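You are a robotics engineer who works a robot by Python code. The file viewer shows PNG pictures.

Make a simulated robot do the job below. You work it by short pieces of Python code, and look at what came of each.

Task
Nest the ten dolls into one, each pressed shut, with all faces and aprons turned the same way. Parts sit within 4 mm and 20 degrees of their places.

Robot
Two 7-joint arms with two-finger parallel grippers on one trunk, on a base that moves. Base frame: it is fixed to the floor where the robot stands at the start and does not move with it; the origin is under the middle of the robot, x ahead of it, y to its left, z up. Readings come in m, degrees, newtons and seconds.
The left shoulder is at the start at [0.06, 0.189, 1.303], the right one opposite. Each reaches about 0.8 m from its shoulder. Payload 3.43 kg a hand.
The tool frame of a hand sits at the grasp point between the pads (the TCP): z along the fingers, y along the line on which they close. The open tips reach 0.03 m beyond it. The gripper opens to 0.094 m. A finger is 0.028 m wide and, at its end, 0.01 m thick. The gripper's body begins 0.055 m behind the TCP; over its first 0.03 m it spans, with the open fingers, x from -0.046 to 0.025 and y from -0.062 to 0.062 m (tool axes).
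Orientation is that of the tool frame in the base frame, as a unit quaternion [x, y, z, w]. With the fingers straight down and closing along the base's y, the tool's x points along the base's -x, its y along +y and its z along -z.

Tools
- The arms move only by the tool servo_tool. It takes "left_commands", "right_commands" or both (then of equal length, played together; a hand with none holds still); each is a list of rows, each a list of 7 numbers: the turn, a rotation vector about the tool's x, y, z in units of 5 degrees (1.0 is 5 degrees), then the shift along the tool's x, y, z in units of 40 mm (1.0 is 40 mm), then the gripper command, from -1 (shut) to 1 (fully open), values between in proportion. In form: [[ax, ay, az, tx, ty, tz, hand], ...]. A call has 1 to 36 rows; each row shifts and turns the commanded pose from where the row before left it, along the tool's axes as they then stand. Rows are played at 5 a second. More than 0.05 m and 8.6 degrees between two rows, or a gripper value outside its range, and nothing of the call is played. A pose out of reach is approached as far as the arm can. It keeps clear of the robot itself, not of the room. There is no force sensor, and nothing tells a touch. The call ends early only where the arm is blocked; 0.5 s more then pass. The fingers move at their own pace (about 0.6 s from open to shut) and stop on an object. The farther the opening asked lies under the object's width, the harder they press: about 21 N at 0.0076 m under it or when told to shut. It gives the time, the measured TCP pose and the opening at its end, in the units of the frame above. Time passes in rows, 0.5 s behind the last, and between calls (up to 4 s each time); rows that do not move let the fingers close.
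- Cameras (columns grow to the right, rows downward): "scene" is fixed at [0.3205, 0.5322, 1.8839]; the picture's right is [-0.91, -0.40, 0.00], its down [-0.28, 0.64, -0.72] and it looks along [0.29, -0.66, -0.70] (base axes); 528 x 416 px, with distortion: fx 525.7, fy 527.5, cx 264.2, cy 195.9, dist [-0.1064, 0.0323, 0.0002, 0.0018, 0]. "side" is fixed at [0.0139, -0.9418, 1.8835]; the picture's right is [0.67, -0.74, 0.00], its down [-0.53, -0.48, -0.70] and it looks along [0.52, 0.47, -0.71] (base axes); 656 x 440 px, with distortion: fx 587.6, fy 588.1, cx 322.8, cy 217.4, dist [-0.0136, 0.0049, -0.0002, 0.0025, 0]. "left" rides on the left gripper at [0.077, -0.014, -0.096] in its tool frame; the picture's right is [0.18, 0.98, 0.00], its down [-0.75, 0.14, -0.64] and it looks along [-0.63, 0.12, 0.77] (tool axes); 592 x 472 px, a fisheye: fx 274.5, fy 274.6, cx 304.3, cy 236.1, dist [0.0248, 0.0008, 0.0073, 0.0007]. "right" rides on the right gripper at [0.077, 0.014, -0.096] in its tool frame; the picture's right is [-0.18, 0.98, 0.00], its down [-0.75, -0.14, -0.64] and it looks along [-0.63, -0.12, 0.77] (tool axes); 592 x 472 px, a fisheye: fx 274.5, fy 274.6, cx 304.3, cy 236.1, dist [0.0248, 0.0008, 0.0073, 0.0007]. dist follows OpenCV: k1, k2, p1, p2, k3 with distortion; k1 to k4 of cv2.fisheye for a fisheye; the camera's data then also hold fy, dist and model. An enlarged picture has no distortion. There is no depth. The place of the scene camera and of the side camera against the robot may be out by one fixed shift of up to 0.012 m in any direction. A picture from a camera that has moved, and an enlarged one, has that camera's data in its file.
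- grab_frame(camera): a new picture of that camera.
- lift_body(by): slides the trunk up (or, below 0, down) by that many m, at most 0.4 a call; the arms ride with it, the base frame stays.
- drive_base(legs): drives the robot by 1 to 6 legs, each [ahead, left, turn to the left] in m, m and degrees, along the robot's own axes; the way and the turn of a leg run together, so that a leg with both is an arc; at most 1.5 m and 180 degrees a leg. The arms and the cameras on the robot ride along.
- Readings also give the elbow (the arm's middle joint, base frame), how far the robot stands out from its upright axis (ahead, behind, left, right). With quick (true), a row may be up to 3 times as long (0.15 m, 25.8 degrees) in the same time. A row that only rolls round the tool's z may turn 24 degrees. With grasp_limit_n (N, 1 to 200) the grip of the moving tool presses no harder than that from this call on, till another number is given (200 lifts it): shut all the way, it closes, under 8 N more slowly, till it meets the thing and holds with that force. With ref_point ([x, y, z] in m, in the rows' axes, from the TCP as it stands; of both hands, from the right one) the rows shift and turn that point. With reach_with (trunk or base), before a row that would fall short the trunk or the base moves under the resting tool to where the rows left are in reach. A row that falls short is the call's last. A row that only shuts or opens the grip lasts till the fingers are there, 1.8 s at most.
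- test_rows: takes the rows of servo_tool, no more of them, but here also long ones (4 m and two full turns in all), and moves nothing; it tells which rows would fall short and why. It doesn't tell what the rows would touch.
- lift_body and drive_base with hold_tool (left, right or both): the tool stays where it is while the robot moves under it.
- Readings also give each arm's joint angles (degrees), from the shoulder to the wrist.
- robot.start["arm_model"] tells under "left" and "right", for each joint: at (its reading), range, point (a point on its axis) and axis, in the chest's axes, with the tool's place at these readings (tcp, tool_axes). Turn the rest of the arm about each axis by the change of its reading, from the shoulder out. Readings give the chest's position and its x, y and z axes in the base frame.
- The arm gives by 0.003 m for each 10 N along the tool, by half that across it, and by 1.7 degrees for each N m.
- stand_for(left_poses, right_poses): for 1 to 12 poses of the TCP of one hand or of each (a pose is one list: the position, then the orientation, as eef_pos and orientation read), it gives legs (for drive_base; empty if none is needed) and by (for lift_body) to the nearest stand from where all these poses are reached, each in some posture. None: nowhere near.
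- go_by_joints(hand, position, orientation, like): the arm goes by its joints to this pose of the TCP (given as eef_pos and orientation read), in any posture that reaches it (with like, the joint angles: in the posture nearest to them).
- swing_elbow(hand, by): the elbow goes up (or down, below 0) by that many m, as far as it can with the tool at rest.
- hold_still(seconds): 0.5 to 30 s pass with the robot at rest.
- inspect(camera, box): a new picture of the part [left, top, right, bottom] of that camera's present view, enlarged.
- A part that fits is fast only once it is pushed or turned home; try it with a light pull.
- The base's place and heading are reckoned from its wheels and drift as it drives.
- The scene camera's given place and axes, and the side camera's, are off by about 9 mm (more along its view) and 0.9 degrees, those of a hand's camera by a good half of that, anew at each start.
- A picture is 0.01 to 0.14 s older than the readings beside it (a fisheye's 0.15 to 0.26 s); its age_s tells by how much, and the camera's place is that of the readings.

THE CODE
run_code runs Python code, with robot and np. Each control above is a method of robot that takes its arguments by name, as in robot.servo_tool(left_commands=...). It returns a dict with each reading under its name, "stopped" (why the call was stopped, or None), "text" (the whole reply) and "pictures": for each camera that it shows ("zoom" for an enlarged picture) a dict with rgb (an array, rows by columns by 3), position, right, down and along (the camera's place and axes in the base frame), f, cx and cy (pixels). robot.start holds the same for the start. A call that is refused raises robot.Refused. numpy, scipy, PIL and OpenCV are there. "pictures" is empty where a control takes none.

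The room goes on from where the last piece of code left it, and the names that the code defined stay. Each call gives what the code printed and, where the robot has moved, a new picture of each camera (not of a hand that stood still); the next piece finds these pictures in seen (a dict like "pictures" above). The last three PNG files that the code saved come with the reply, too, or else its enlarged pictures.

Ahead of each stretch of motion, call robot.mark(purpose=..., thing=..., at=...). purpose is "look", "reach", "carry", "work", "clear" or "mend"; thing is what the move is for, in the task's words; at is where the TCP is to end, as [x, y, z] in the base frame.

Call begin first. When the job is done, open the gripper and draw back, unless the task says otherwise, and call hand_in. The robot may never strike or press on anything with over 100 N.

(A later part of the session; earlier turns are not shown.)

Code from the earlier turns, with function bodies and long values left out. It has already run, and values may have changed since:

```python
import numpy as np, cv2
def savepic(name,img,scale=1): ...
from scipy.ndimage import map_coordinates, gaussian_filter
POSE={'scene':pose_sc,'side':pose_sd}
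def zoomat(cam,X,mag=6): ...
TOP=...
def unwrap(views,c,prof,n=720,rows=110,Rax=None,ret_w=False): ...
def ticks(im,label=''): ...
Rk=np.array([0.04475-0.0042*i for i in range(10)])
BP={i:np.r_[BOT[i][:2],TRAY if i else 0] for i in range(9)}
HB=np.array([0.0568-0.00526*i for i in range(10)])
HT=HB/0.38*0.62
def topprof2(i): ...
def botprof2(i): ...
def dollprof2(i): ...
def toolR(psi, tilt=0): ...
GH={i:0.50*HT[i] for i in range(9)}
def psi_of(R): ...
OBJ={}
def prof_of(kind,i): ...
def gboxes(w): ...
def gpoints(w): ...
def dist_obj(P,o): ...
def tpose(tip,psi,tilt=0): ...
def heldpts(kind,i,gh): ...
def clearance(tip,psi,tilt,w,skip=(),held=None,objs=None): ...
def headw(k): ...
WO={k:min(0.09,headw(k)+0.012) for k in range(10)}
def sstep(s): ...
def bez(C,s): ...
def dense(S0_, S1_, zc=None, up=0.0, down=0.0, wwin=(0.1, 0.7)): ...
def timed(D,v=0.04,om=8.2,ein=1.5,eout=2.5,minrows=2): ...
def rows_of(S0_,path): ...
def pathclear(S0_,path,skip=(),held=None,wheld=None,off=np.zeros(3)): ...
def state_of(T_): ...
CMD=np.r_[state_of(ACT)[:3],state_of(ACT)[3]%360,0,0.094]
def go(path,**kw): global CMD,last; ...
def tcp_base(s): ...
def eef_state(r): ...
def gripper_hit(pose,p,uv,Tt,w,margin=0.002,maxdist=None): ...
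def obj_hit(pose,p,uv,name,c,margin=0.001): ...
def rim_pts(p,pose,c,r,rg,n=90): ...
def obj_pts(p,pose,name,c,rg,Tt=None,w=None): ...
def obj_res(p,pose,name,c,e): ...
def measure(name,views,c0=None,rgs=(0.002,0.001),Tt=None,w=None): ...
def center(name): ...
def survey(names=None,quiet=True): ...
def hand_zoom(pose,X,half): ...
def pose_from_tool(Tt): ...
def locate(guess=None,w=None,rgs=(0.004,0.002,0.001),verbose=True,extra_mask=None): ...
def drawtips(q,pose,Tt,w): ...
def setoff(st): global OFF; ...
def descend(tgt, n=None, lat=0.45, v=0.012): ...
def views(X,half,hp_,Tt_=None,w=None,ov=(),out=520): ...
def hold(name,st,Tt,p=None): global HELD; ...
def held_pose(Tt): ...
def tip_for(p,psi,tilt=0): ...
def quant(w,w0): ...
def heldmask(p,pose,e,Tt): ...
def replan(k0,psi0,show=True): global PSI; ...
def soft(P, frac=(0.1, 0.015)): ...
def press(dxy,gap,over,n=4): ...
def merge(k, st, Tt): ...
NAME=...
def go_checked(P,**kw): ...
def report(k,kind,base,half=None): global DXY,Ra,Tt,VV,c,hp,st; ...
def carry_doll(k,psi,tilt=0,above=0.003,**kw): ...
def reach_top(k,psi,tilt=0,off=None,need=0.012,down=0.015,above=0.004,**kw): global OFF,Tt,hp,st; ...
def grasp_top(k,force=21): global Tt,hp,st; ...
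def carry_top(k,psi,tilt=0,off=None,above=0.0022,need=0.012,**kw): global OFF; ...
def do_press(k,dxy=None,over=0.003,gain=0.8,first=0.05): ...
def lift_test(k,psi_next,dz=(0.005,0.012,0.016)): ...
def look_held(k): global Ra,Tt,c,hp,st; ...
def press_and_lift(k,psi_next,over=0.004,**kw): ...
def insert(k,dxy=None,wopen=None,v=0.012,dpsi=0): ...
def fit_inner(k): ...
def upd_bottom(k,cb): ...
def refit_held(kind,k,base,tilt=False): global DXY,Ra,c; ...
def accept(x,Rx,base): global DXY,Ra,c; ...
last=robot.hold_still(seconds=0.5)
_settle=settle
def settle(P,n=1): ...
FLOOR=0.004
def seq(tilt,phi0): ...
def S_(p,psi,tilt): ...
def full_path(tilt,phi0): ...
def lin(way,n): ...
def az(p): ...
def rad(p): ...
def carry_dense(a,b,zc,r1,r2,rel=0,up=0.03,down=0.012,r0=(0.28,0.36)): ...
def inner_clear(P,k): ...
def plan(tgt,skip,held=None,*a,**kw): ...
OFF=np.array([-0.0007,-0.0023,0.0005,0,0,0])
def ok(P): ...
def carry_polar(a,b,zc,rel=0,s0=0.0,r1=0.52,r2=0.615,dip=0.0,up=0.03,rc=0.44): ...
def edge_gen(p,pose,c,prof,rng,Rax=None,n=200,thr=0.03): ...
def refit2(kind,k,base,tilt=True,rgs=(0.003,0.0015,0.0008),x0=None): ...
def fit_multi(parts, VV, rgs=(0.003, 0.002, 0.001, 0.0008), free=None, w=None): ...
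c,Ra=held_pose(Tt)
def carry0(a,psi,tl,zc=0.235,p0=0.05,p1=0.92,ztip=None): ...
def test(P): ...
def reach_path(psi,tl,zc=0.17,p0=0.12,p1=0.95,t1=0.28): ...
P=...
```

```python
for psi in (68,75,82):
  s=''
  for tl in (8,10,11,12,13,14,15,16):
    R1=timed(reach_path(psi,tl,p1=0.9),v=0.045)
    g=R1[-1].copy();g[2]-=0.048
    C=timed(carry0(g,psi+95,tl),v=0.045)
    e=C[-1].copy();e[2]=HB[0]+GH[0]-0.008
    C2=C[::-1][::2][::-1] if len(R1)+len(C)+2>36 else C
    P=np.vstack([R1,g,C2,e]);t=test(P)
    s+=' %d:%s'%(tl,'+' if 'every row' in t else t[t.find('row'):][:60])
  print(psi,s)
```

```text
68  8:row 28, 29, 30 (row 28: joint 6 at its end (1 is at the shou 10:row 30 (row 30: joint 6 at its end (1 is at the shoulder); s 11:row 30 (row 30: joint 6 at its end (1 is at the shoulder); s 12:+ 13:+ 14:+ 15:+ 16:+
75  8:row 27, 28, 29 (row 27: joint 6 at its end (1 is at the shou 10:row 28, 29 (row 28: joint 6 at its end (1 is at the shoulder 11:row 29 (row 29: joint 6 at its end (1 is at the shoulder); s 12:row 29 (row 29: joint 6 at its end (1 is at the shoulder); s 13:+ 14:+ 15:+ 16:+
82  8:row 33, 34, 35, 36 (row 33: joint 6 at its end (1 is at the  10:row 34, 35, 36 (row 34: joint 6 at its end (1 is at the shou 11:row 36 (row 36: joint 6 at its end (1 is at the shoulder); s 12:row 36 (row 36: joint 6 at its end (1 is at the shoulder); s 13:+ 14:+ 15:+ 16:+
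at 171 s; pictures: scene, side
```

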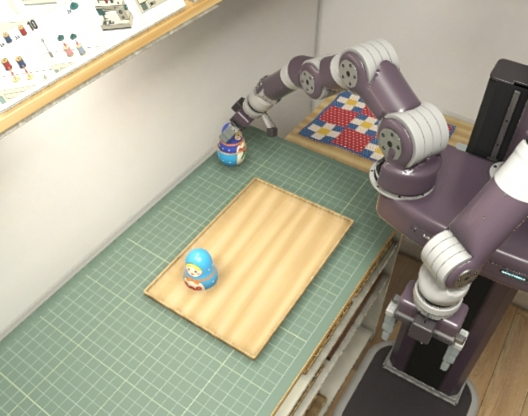

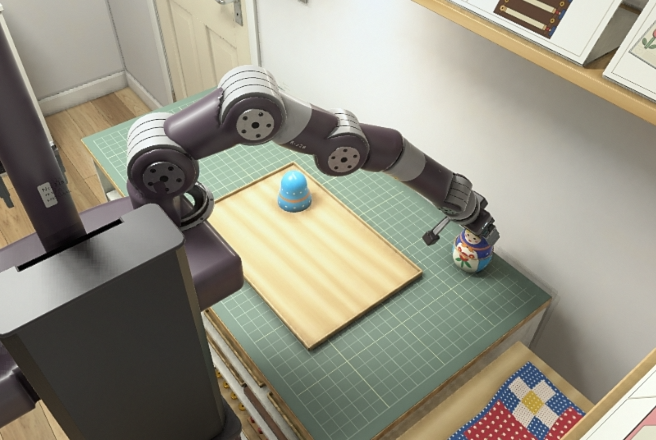

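```python
PS0,TL=75,15
R1=timed(reach_path(PS0,TL,p1=0.9),v=0.042)
print(pathclear(CMD,R1,(),None,None,OFF[:3]));print((R1*[1000,1000,1000,1,1,1000]).round(0).tolist())
g=R1[-1].copy();g[2]-=0.048
C=timed(carry0(g,PS0+95,TL),v=0.045);e=C[-1].copy();e[2]=HB[0]+GH[0]-0.008
t=test(np.vstack([R1,g,C[::-1][::2][::-1],e]));assert 'every row' in t,t
robot.mark(purpose='reach',thing='top of the '+NAME[0],at=tcp_base(np.r_[TOP[0]+[0,0,GH[0]],PS0,TL]))
go_checked(settle(R1,3))
OFF=np.r_[-0.0005,-0.0025,0.0008,0,0,0]
st,Tt,hp,V=locate()
sv=survey(['T0','B0'])
im,VV=views(center('T0'),Rk[0]*1.7+.006,hp,ov=[('sil',TOP[0],topprof2(0))]);savepic('a',im)
V2=[(zoomat(c_,BP[0]+[0,0,0.065],6),POSE[c_]) for c_ in POSE]
parts=fit_multi([[dollprof2(1),BP[0]+[0,-0.001,FLOOR],np.eye(3),(0.058,0.14),np.array([100,100,300,100,100.])],[prof_of('bot',0),BP[0]+[0,0,0],np.eye(3),(0.006,0.058),np.array([100,100,300,1000,1000.])]],V2,rgs=(0.003,0.002,0.001,0.0008))
savepic('c',np.vstack([ticks(unwrap(V2,parts[0][1],dollprof2(1),rows=260,Rax=parts[0][2])[:150],'D1'),ticks(unwrap(V2,parts[1][1],botprof2(0),rows=110),'B0')]),2)
```

```text
{'D1': (8.7, 0.0), 'T0': (20.2, 19.0)}
[[87.0, -423.0, 121.0, 184.0, 33.0, 78.0], [66.0, -409.0, 144.0, 183.0, 26.0, 78.0], [48.0, -384.0, 153.0, 179.0, 21.0, 78.0], [35.0, -361.0, 157.0, 172.0, 18.0, 78.0], [23.0, -336.0, 159.0, 164.0, 15.0, 78.0], [10.0, -311.0, 161.0, 156.0, 15.0, 82.0], [-2.0, -284.0, 162.0, 149.0, 15.0, 82.0], [-13.0, -258.0, 162.0, 141.0, 15.0, 82.0], [-25.0, -231.0, 162.0, 133.0, 15.0, 82.0], [-36.0, -205.0, 162.0, 126.0, 15.0, 82.0], [-47.0, -178.0, 161.0, 118.0, 15.0, 82.0], [-58.0, -152.0, 159.0, 110.0, 15.0, 82.0], [-68.0, -125.0, 157.0, 102.0, 15.0, 82.0], [-79.0, -98.0, 154.0, 95.0, 15.0, 82.0], [-89.0, -72.0, 150.0, 87.0, 15.0, 82.0], [-99.0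, -45.0, 143.0, 79.0, 15.0, 82.0], [-110.0, -16.0, 128.0, 75.0, 15.0, 82.0], [-113.0, -8.0, 107.0, 75.0, 15.0, 82.0], [-113.0, -8.0, 99.0, 75.0, 15.0, 82.0]]
t 176.3 stopped None ["right joints allow a turn about the tool's z of: [20.0, -320.0]"] eef [0.7948, -0.1657, 0.9472] q [0.845, 0.519, -0.112, 0.069] open 0.0828 J [56.6, 57.0, 37.1, 48.7, -13.0, 49.4, 148.6] chest 1.3008
grid n 866 mad 0.044 {'T0': (47, 0.49)}
tip [-114.1    -8.21   99.12] psi 75.03 tilt 15.31 roll -0.01 act-cmd [-0.67 -0.67  0.14] 0.03
T0 d=0.0,-0.1 e=0.13 n=[26, 103]; !!B0 d=0.4,-1.0 e=0.14 n=[16, 36]
pos-BP0 [ 0.64 -0.85  3.11] axis [-0.18 -0.96] [25, 97] mad 0.12 bias 0.18
pos-BP0 [ 0.01 -1.57  0.79] axis [0.87 1.01] [61, 114] mad 0.17 bias -0.08
at 176 s; pictures: scene, right, side, a.png, b.png, c.png
```

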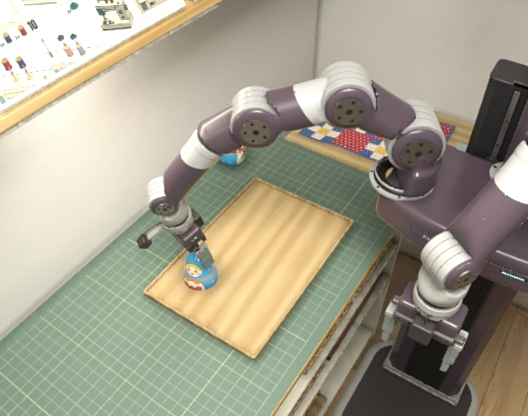

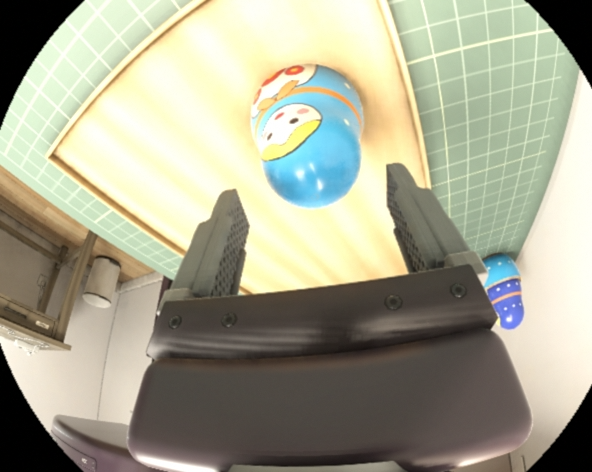

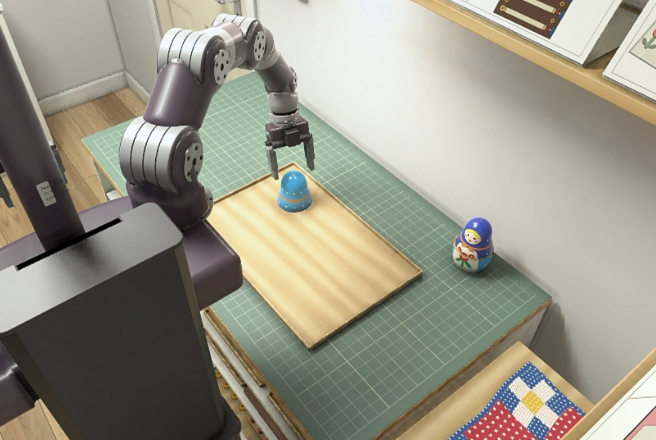

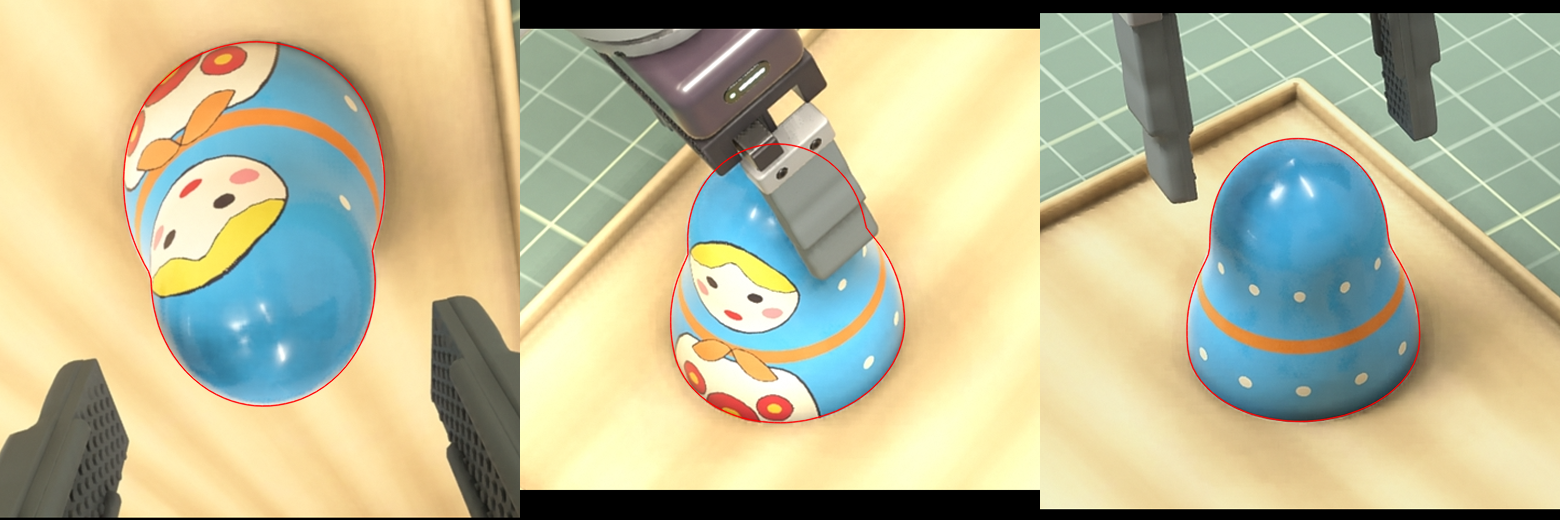

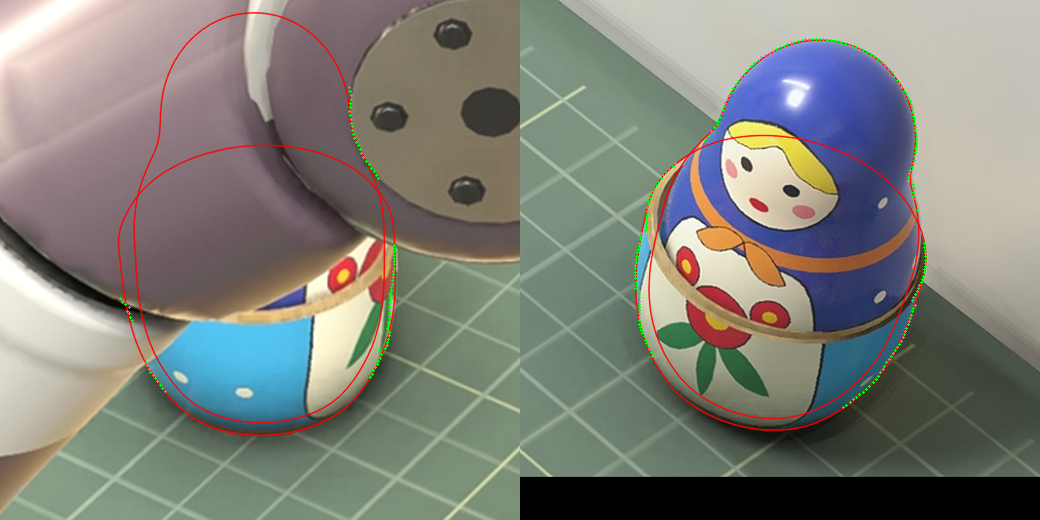

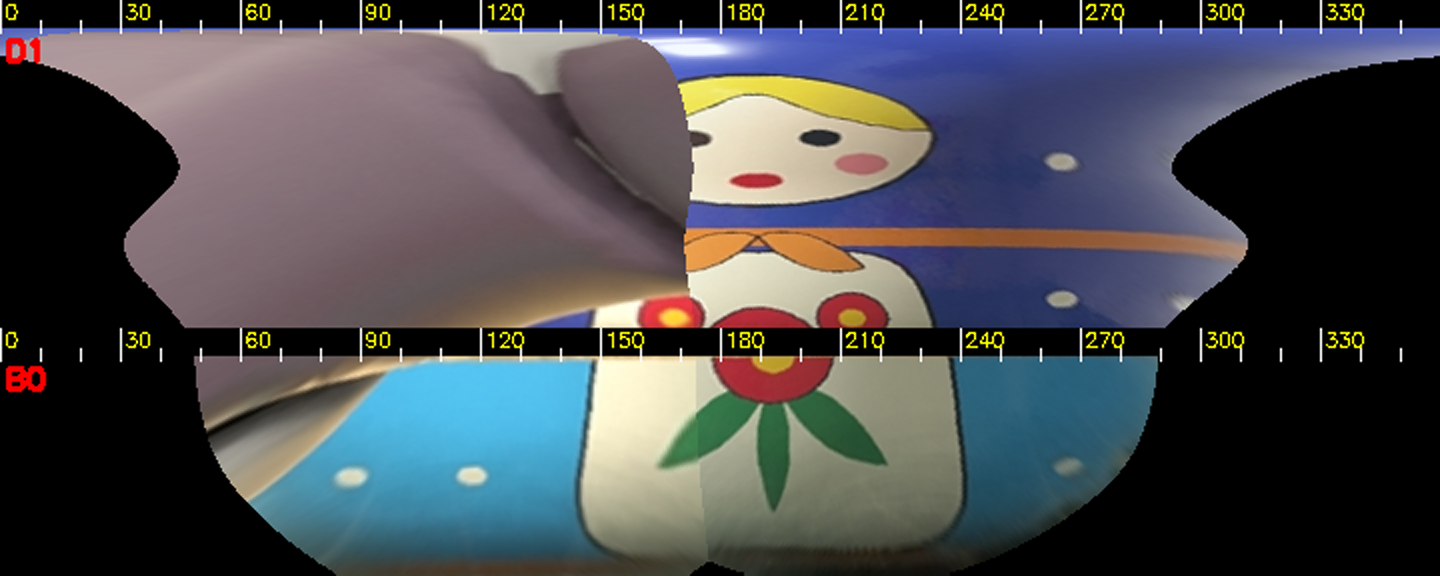

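```python
BP[0]=sv['B0'][0].copy();OBJ['B0']['p']=BP[0].copy();print(BP[0])
robot.mark(purpose='reach',thing='top of the '+NAME[0],at=tcp_base(np.r_[TOP[0]+[0,0,GH[0]],PS0,TL]))
setoff(st);OFF[2]=0.0005
tgt=np.r_[TOP[0]+[0,0,GH[0]],CMD[3:]]-OFF
tgt[:2]=CMD[:2]+0.8*(tgt[:2]-CMD[:2])
P=descend(tgt,5);P=np.vstack([P,np.r_[tgt[:5],0]])
go_checked(P,grasp_limit_n=21)
print('opening',last['right_opening'],'head',round(headw(0),4))
OBJ['T0']['held']=True
st,Tt,hp,V=locate();hold('T0',st,Tt);setoff(st)
report(0,'top',TOP[0])
x,Rx=refit2('top',0,TOP[0])
```

```text
[ 0.09228202 -0.42698827  0.        ]
t 178.7 stopped None ["right joints allow a turn about the tool's z of: [20.0, -320.0]"] eef [0.7961, -0.1663, 0.8984] q [0.844, 0.519, -0.114, 0.07] open 0.0688 J [56.7, 66.8, 34.6, 42.9, -13.4, 48.0, 149.1] chest 1.3008
opening 0.0688 head 0.0685
grid n 721 mad 0.034 {}
tip [-113.26  -10.62   50.5 ] psi 75.04 tilt 15.52 roll -0.07 act-cmd [ 0.04 -1.62 -0.44] 0.04
held rel (tool) mm [12.53 -0.74 43.64]
grid n 722 mad 0.034 {}
tip [-113.26  -10.61   50.5 ] psi 75.04 tilt 15.52 roll -0.07 act-cmd [ 0.03 -1.62 -0.43] 0.04
held minus target [-0.  0.  0.]
refit2 shift (tool) [0.65 0.7  0.14] axis [-0.07 -0.02] [184, 174, 189] mad 0.11 minus target [ 0.83  0.39 -0.31]
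at 179 s; pictures: scene, right, side, a.png, b.png
```

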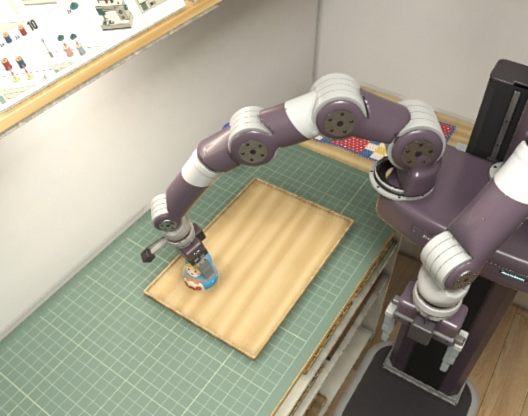

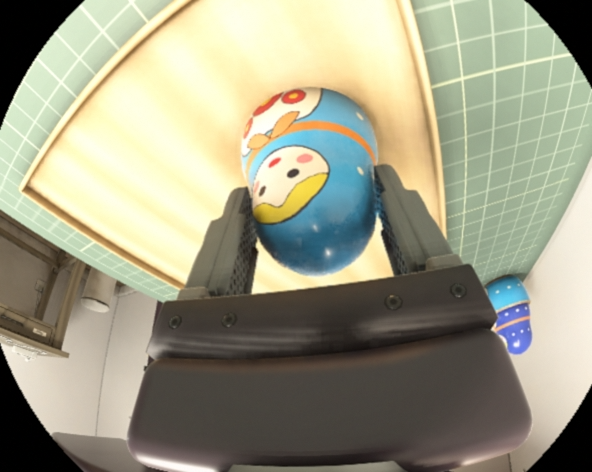

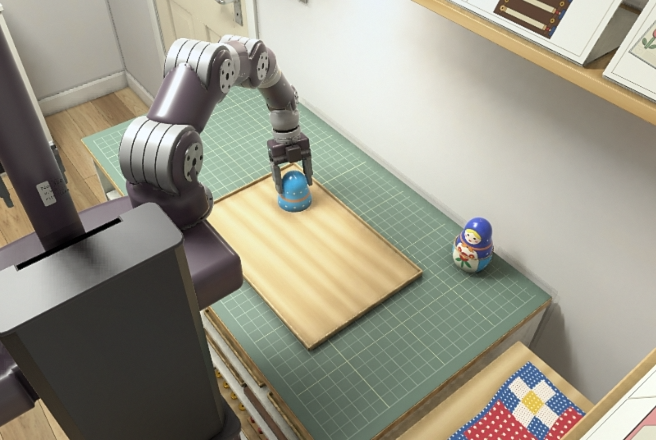

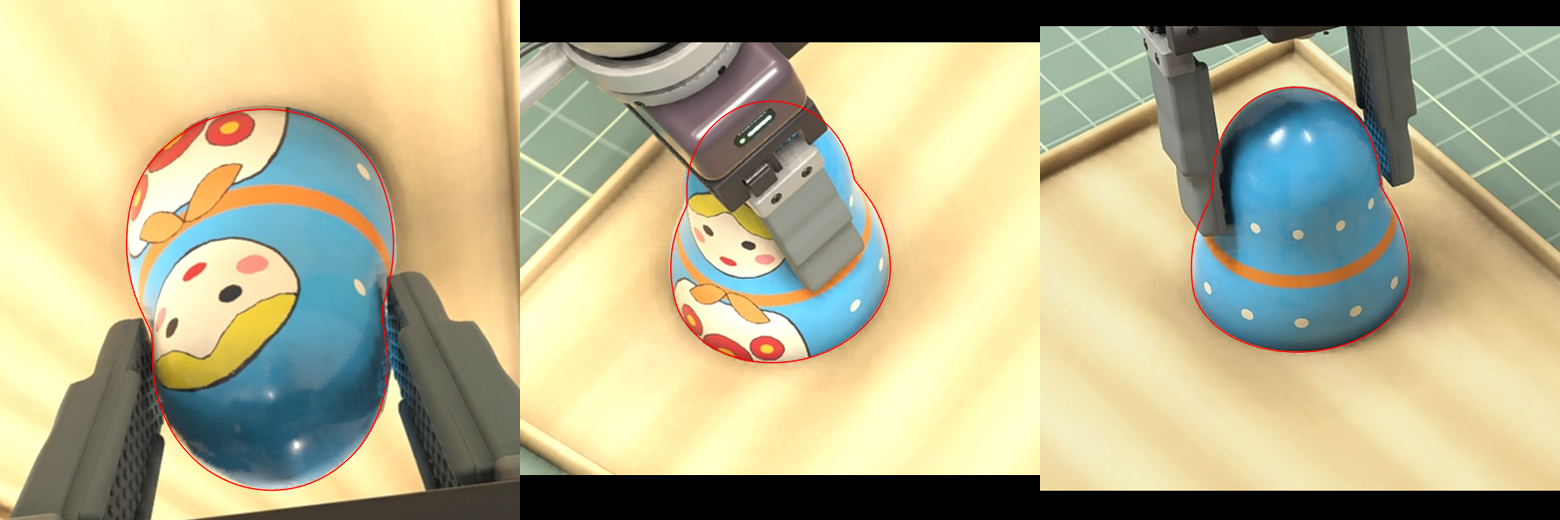

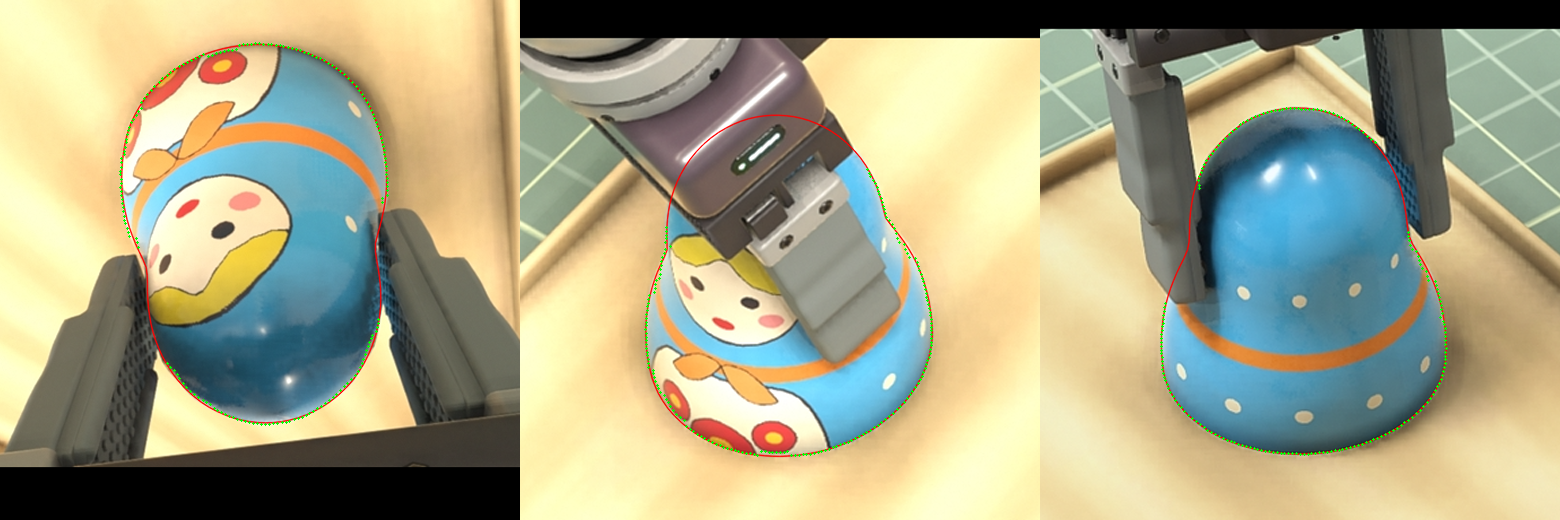

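```python
accept(x,Rx,TOP[0]);rel0=HELD['rel'].copy();Rrel0=HELD['Rrel'].copy()
PS1=PS0+93.5
robot.mark(purpose='carry',thing='top of the '+NAME[0],at=tcp_base(np.r_[tip_for(BP[0]+[0,0,HB[0]],PS1,TL),PS1,TL]))
go(_settle(np.array([CMD+[0,0,z,0,0,0] for z in (0.006,0.014,0.018)]),3))
report(0,'top',TOP[0])
x,Rx=refit2('top',0,TOP[0])
```

```text
t 180.0 stopped None ["right joints allow a turn about the tool's z of: [20.0, -320.0]"] eef [0.7967, -0.1661, 0.9171] q [0.844, 0.519, -0.115, 0.069] open 0.0688 J [56.7, 63.2, 35.4, 45.1, -13.2, 48.8, 148.8] chest 1.3008
grid n 802 mad 0.038 {}
tip [-112.32  -10.18   69.49] psi 75.02 tilt 15.57 roll -0.15 act-cmd [ 0.98 -1.18  0.55] 0.02
held minus target [ 1.71  0.8  18.67]
refit2 shift (tool) [0.11 0.04 0.38] axis [-0.03  0.15] [183, 176, 188] mad 0.17 minus target [ 1.75  0.8  18.28]
at 180 s; pictures: scene, right, side, a.png, b.png
```

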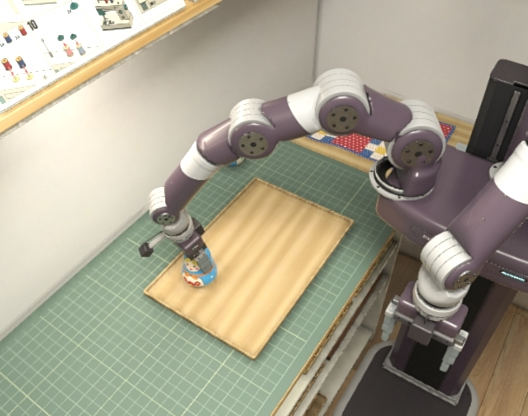

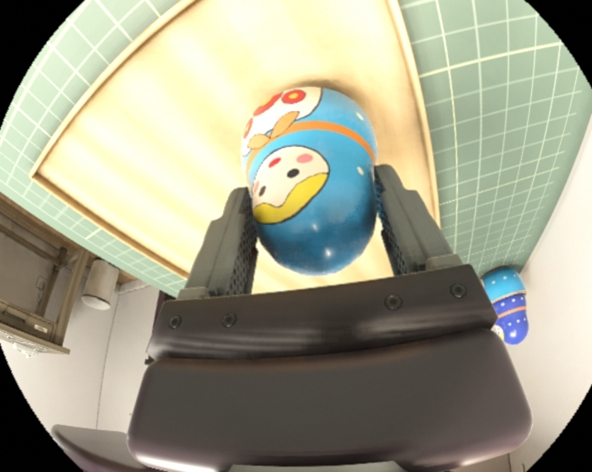

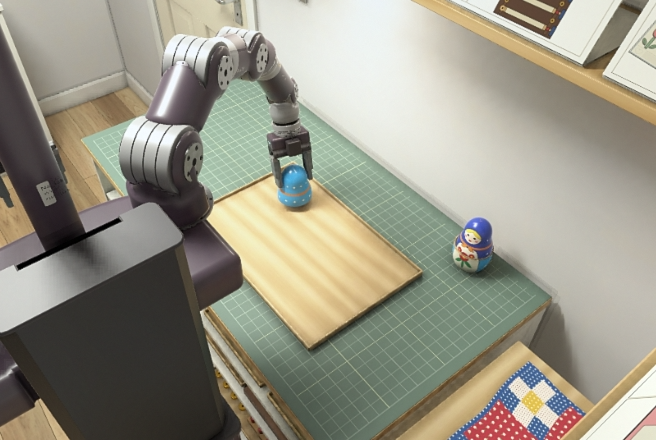

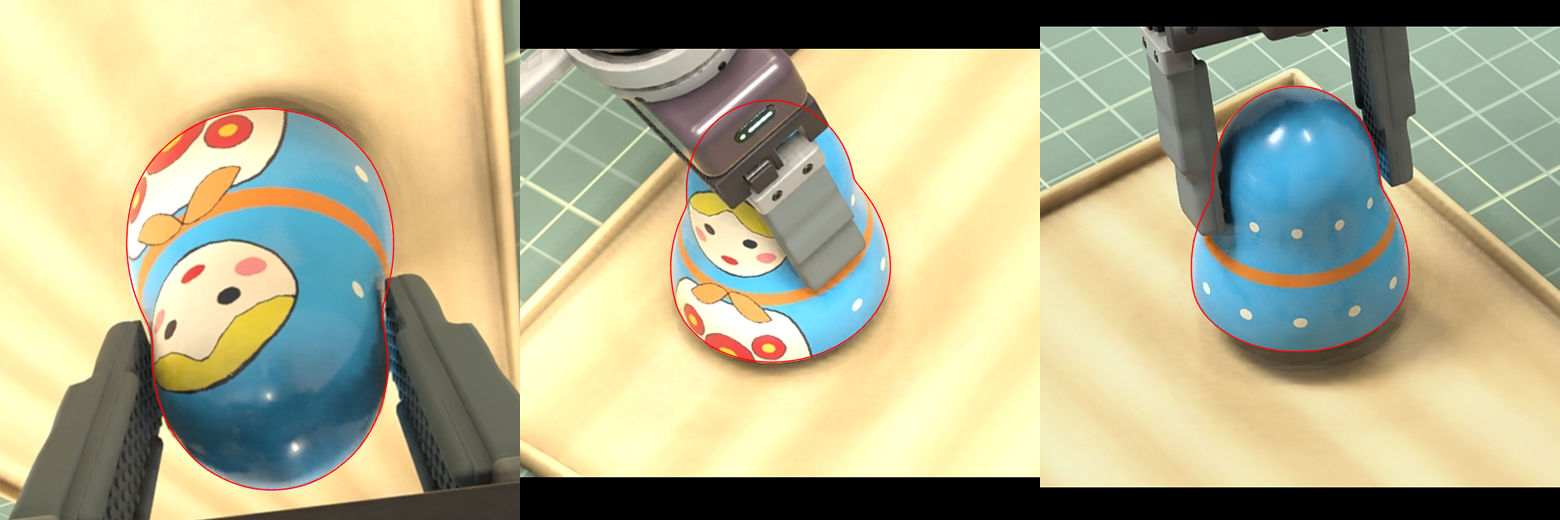

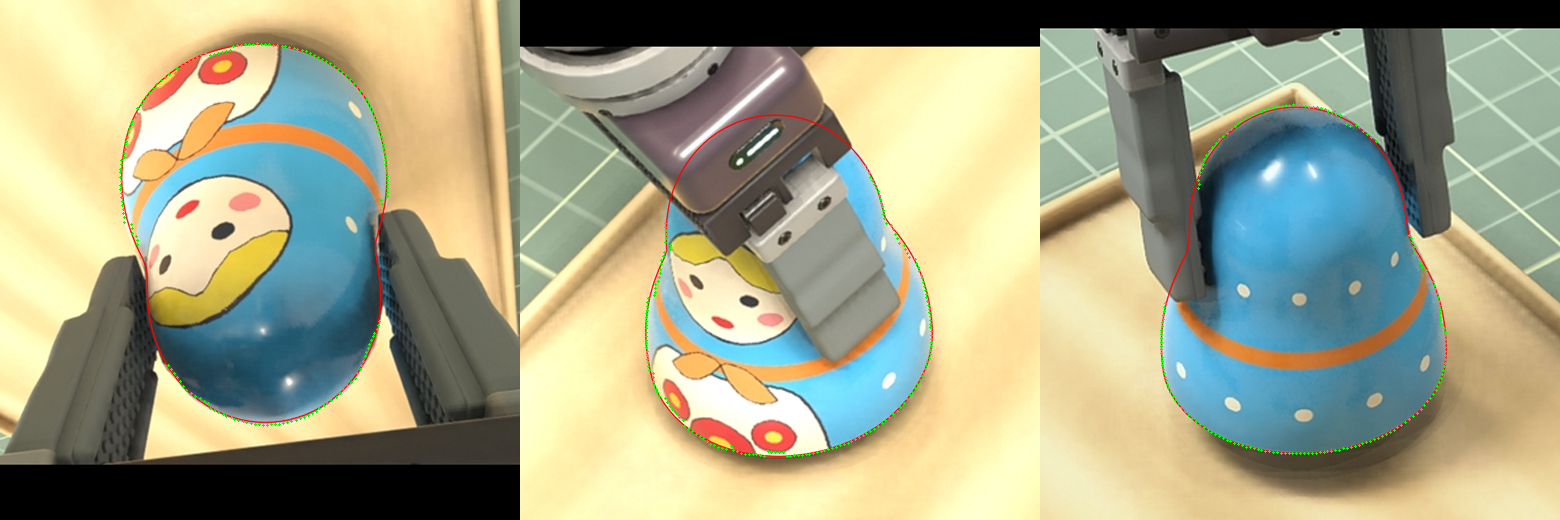

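```python
accept(x,Rx,TOP[0]);setoff(st)
TL1=15.5
off1=np.array([-0.0004,-0.0038,0.001])
b=np.r_[tip_for(BP[0]+[0,0,0.085],PS1,TL1)-off1,PS1,TL1,0]
def carry1(zc,p0=0.03,p1=0.80):
    D=dense(CMD,b,zc,0.0,0.060)
    L=np.r_[0,np.cumsum(np.linalg.norm(np.diff(D[:,:3],axis=0),axis=1))];u=L/L[-1]
    ps=CMD[3]+(PS1-CMD[3])*np.clip((u-p0)/(p1-p0),0,1);ps=gaussian_filter(ps,4,mode='nearest');ps[0]=CMD[3];ps[-1]=PS1;D[:,3]=ps
    return D
OBJ['D1']['p']=BP[0]+[0,0,FLOOR]
OFFs=OFF.copy();OFF=np.r_[off1,0,0,0]
for zc in (0.21,0.22,0.23,0.24):
    P=timed(carry1(zc),v=0.036,eout=4.5)
    e=P[-1].copy();e[2]-=0.035
    print(zc,len(P),ok(np.vstack([P,e])),inner_clear(P,0),pathclear(CMD,P,('T0','D1','B0'),heldpts('top',0,GH[0]),last['right_opening'],off1))
OFF=OFFs
P=timed(carry1(0.23),v=0.036,eout=4.5)
print((P*[1000,1000,1000,1,1,1000]).round(1))
```

```text
0.21 21 + 0.020006784790985187 {}
0.22 21 + 0.02704721430052565 {}
0.23 21 + 0.03203863016201836 {}
0.24 22 + 0.035979947350593726 {}
[[-113.3   -9.    80.8   75.5   15.     0. ]
 [-112.8   -9.9  113.1   79.7   15.     0. ]
 [-109.9  -15.8  147.8   86.5   15.     0. ]
 [-101.4  -32.9  177.1   93.3   15.     0. ]
 [ -88.1  -59.5  195.8  100.1   15.1    0. ]
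 [ -73.1  -89.5  206.9  106.8   15.1    0. ]
 [ -57.6 -120.5  213.9  113.6   15.2    0. ]
 [ -42.  -151.8  218.5  120.3   15.2    0. ]
 [ -26.2 -183.3  221.6  127.    15.2    0. ]
 [ -10.5 -214.9  223.7  133.7   15.3    0. ]
 [   5.3 -246.5  224.8  140.5   15.3    0. ]
 [  21.1 -278.1  225.3  147.2   15.3    0. ]
 [  36.9 -309.8  225.   153.9   15.4    0. ]
 [  52.7 -341.4  223.8  160.6   15.4    0. ]
 [  68.4 -372.9  221.3  167.    15.4    0. ]
 [  84.  -404.1  215.6  168.5   15.5    0. ]
 [  93.7 -423.4  193.1  168.5   15.5    0. ]
 [  93.7 -423.4  165.6  168.5   15.5    0. ]
 [  93.7 -423.4  145.9  168.5   15.5    0. ]
 [  93.7 -423.4  134.1  168.5   15.5    0. ]
 [  93.7 -423.4  130.1  168.5   15.5    0. ]]
at 180 s; pictures: scene, side
```

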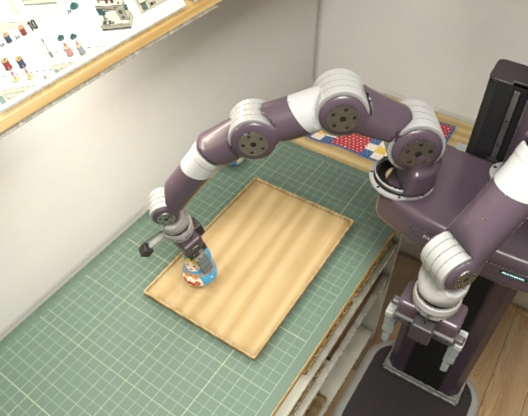

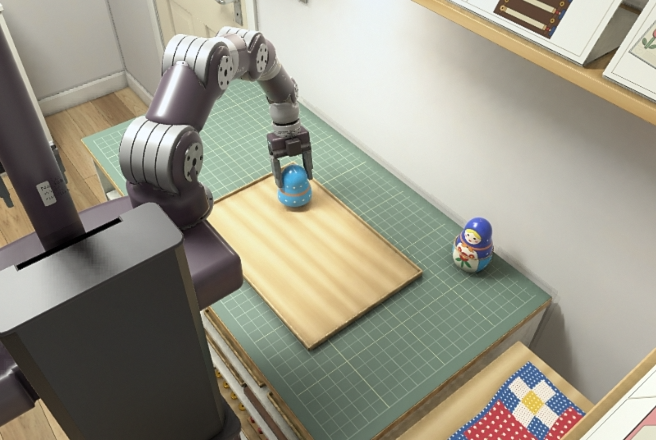

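```python
P=timed(carry1(0.22),v=0.036,eout=5)
robot.mark(purpose='carry',thing='top of the '+NAME[0],at=tcp_base(np.r_[tip_for(BP[0]+[0,0,HB[0]],PS1,TL1),PS1,TL1]))
go_checked(settle(P,3))
OFF=np.r_[off1,0,0,0]
OBJ['B0']['skip']=True
report(0,'top',BP[0]+[0,0,HB[0]])
parts=fit_multi([[topprof2(0),c.copy(),Ra.copy(),(0.001,0.1),np.full(5,100.)],[prof_of('bot',0),BP[0]+[0,0,0],np.eye(3),(0.006,0.058),np.array([100,100,3000,3000,3000.])]],VV,rgs=(0.003,0.002,0.001,0.0008))
```

```text
t 186.1 stopped None ["right joints allow a turn about the tool's z of: [180.0, -160.0]"] eef [0.9022, -0.6159, 0.9797] q [0.2, 0.971, -0.029, 0.131] open 0.0688 J [110.6, 79.0, 11.0, 32.6, 3.2, 42.0, -10.6] chest 1.3007
grid n 723 mad 0.040 {}
tip [  93.29 -426.41  130.73] psi 168.58 tilt 15.46 roll -0.12 act-cmd [-0.37 -3.02  0.63] 0.08
held minus target [-2.000e-02  6.900e-01  2.783e+01]
pos-BP0 [-0.64  0.55 84.93] axis [-0.11  0.44] [121, 55, 48] mad 0.27 bias -0.08
pos-BP0 [0.04 0.14 0.8 ] axis [-0.07 -0.12] [127, 110, 105] mad 0.18 bias -0.01
at 186 s; pictures: scene, right, side, a.png, b.png
```

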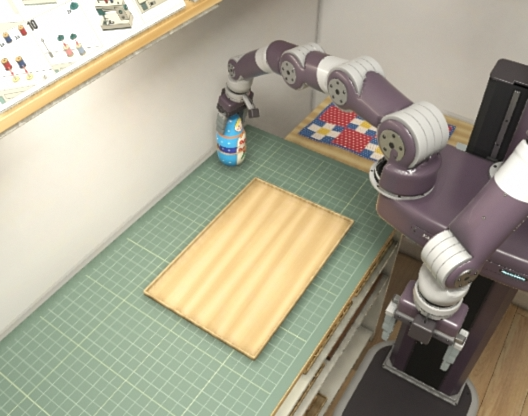

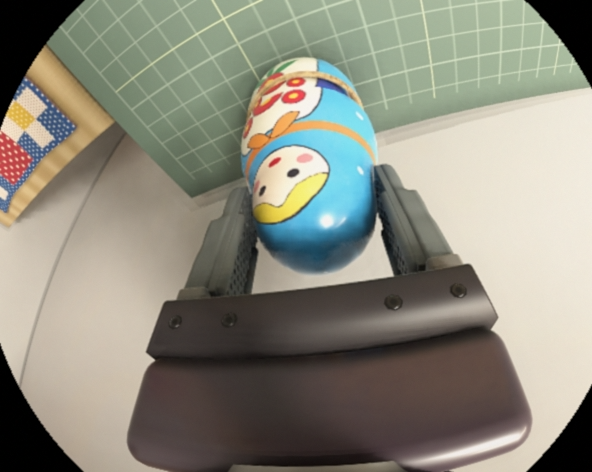

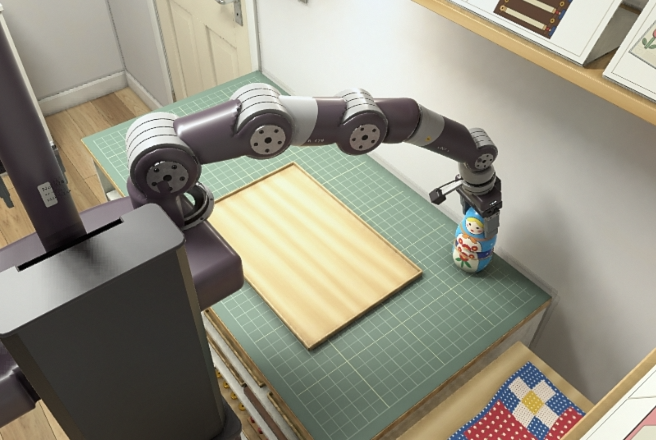

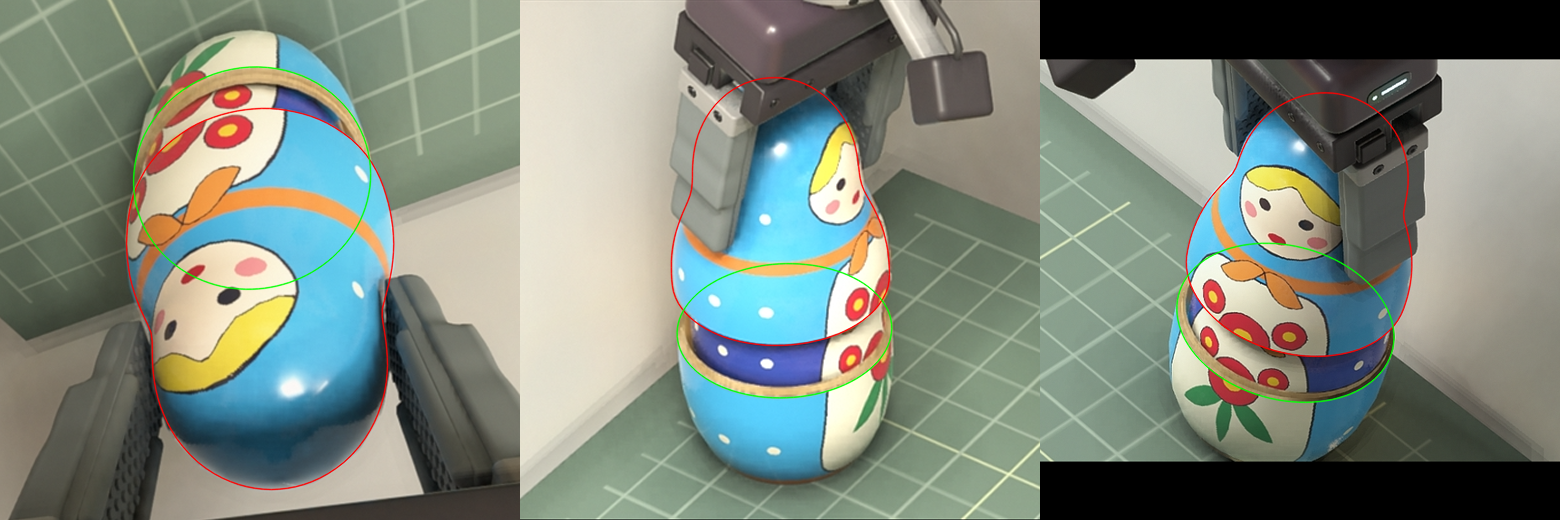

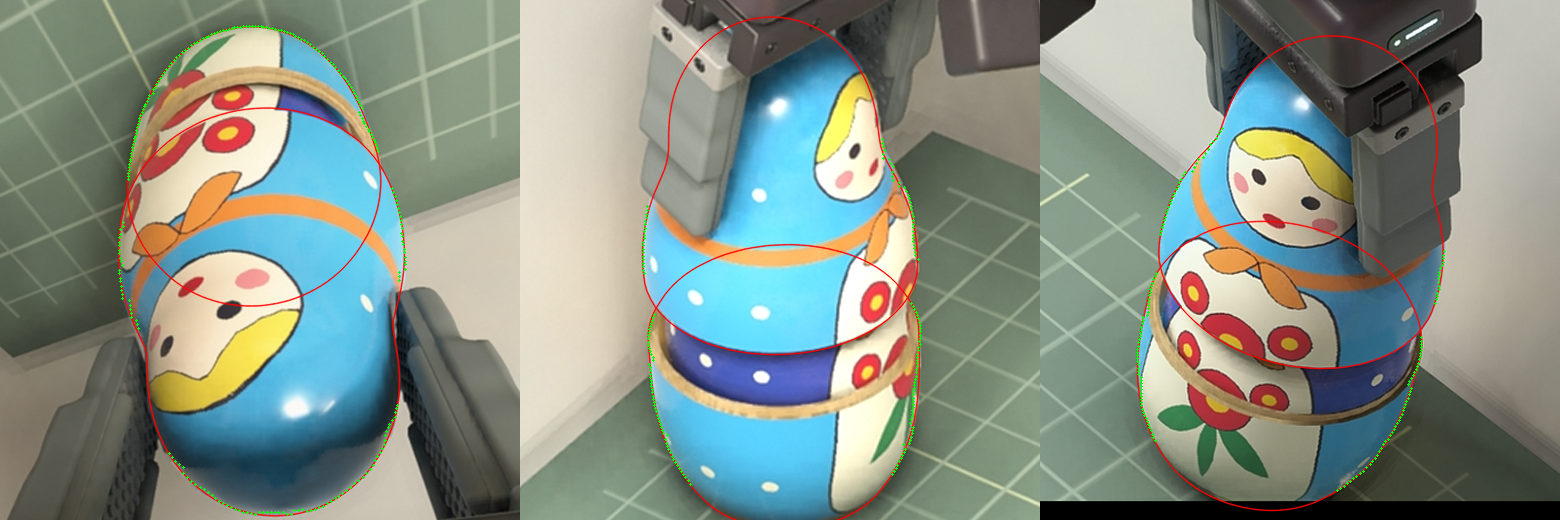

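```python
setoff(st)
tgt=CMD.copy();tgt[2]-=0.0848-0.0632;tgt[:2]-=np.array([-0.0002,0.0003])
robot.mark(purpose='carry',thing='top of the '+NAME[0],at=tcp_base(np.r_[tip_for(BP[0]+[0,0,HB[0]],PS1,TL1),PS1,TL1]))
go_checked(_settle(descend(tgt,4),3))
report(0,'top',BP[0]+[0,0,HB[0]])
parts=fit_multi([[topprof2(0),c.copy(),Ra.copy(),(0.001,0.1),np.full(5,100.)],[prof_of('bot',0),BP[0]+[0,0,0],np.eye(3),(0.006,0.056),np.array([100,100,3000,3000,3000.])]],VV,rgs=(0.002,0.001,0.0008))
```

```text
t 187.5 stopped None ["right joints allow a turn about the tool's z of: [180.0, -160.0]"] eef [0.9016, -0.6178, 0.9568] q [0.2, 0.971, -0.028, 0.131] open 0.0688 J [110.5, 84.9, 8.3, 28.8, 3.1, 42.7, -10.4] chest 1.3007
grid n 686 mad 0.040 {}
tip [  94.57 -426.2   109.66] psi 168.58 tilt 15.48 roll -0.13 act-cmd [ 0.71 -2.51  1.16] 0.08
held minus target [1.26 0.89 6.76]
pos-BP0 [ 0.71  0.8  64.09] axis [-0.31  0.4 ] [109, 51, 41] mad 0.33 bias -0.26
pos-BP0 [0.03 0.07 1.06] axis [0.09 0.09] [109, 84, 81] mad 0.15 bias 0.05
at 188 s; pictures: scene, right, side, a.png, b.png
```

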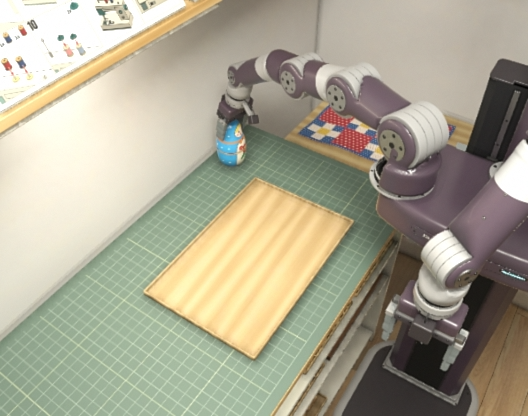

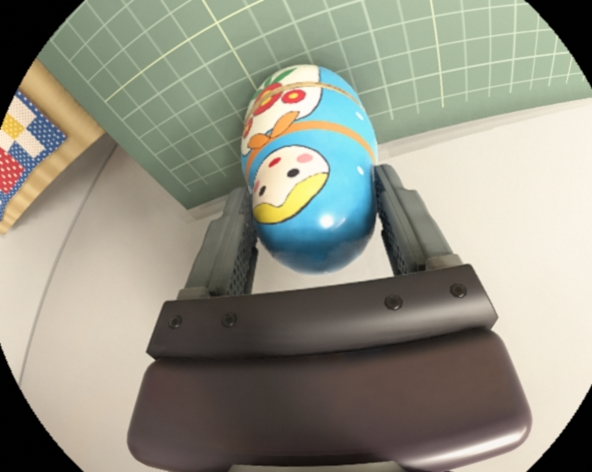

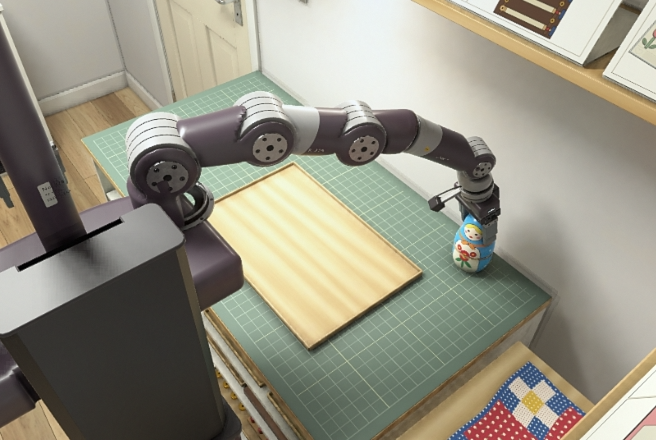

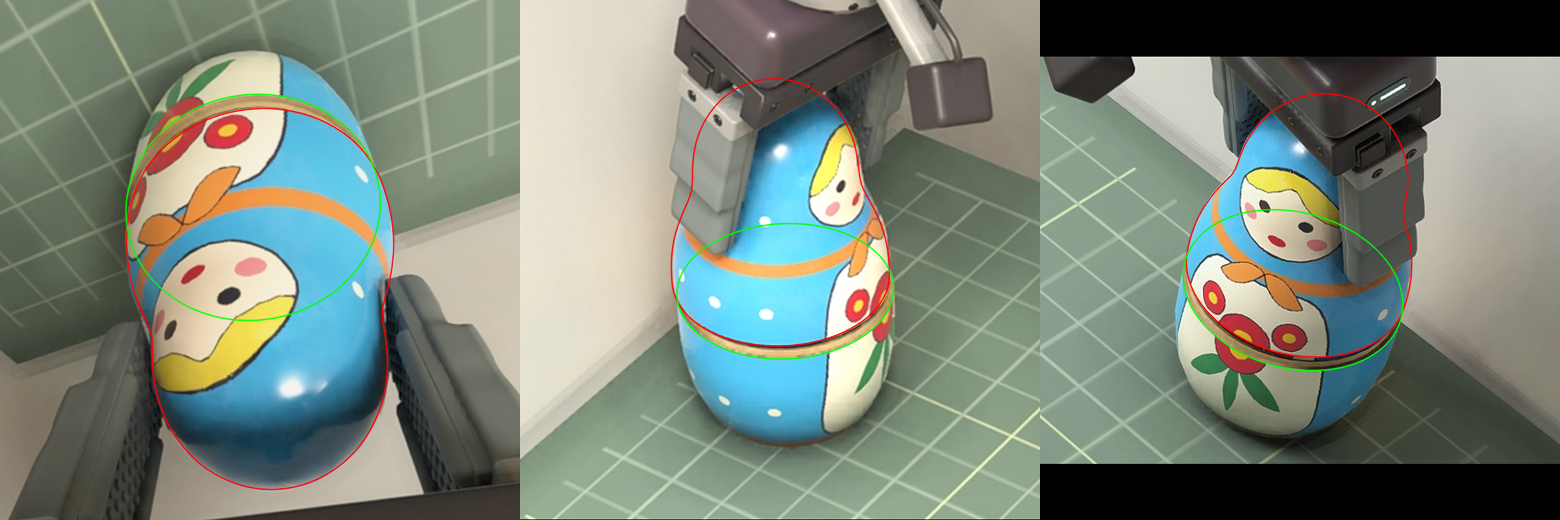

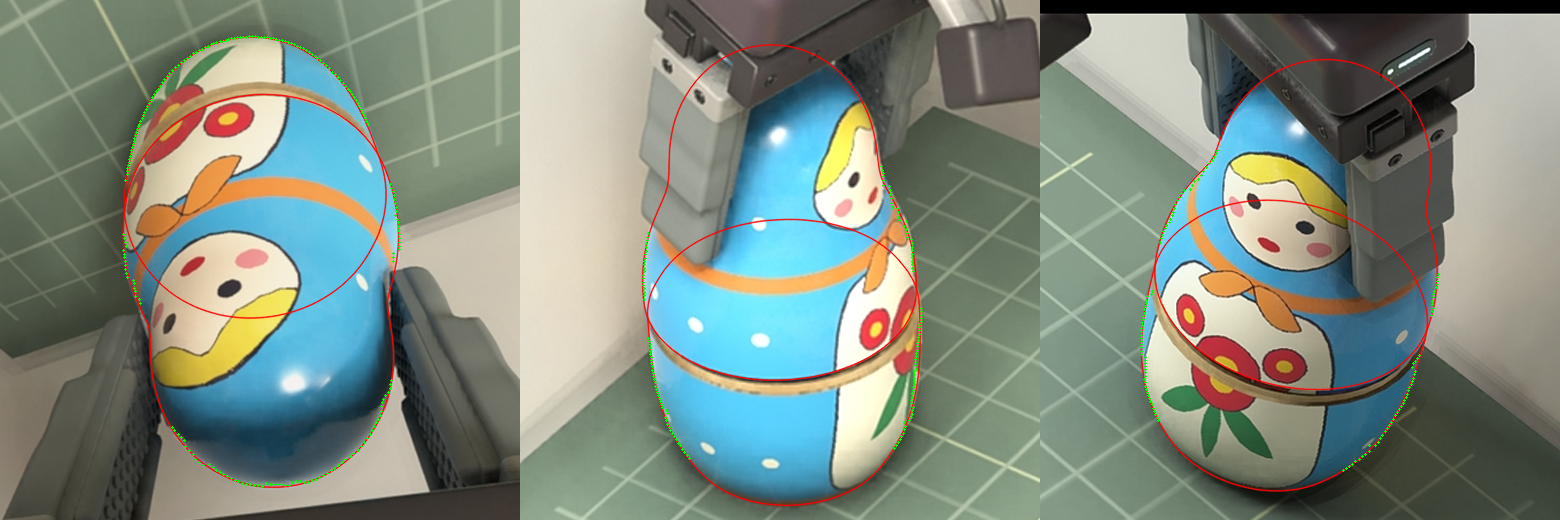

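```python
do_press(0,dxy=(-0.0007,-0.0005),first=0.02,over=0.005)
print(last['right_opening'])
parts=fit_multi([[topprof2(0),BP[0]+[0,0,HB[0]],np.eye(3),(0.001,0.1),np.full(5,100.)],[prof_of('bot',0),BP[0]+[0,0,0],np.eye(3),(0.006,0.055),np.array([100,100,3000,3000,3000.])]],VV,rgs=(0.002,0.001,0.0008))
```

```text
t 189.0 stopped None ["right joints allow a turn about the tool's z of: [180.0, -160.0]"] eef [0.9018, -0.6186, 0.95] q [0.199, 0.97, -0.028, 0.133] open 0.0687 J [110.8, 87.7, 6.8, 26.9, 3.5, 43.1, -11.0] chest 1.3011
grid n 677 mad 0.040 {}
tip [  93.99 -427.11  102.81] psi 168.67 tilt 15.80 roll 0.09 act-cmd [ 0.83 -2.92  6.06] 0.17
held minus target [ 0.98  0.1  -0.1 ]
0.0687
pos-BP0 [ 0.2  -0.23 56.86] axis [-0.08  0.41] [99, 39, 27] mad 0.36 bias -0.10
pos-BP0 [ 0.18 -0.17  1.09] axis [0.12 0.06] [103, 75, 73] mad 0.15 bias 0.08
at 189 s; pictures: scene, right, side, a.png, b.png
```

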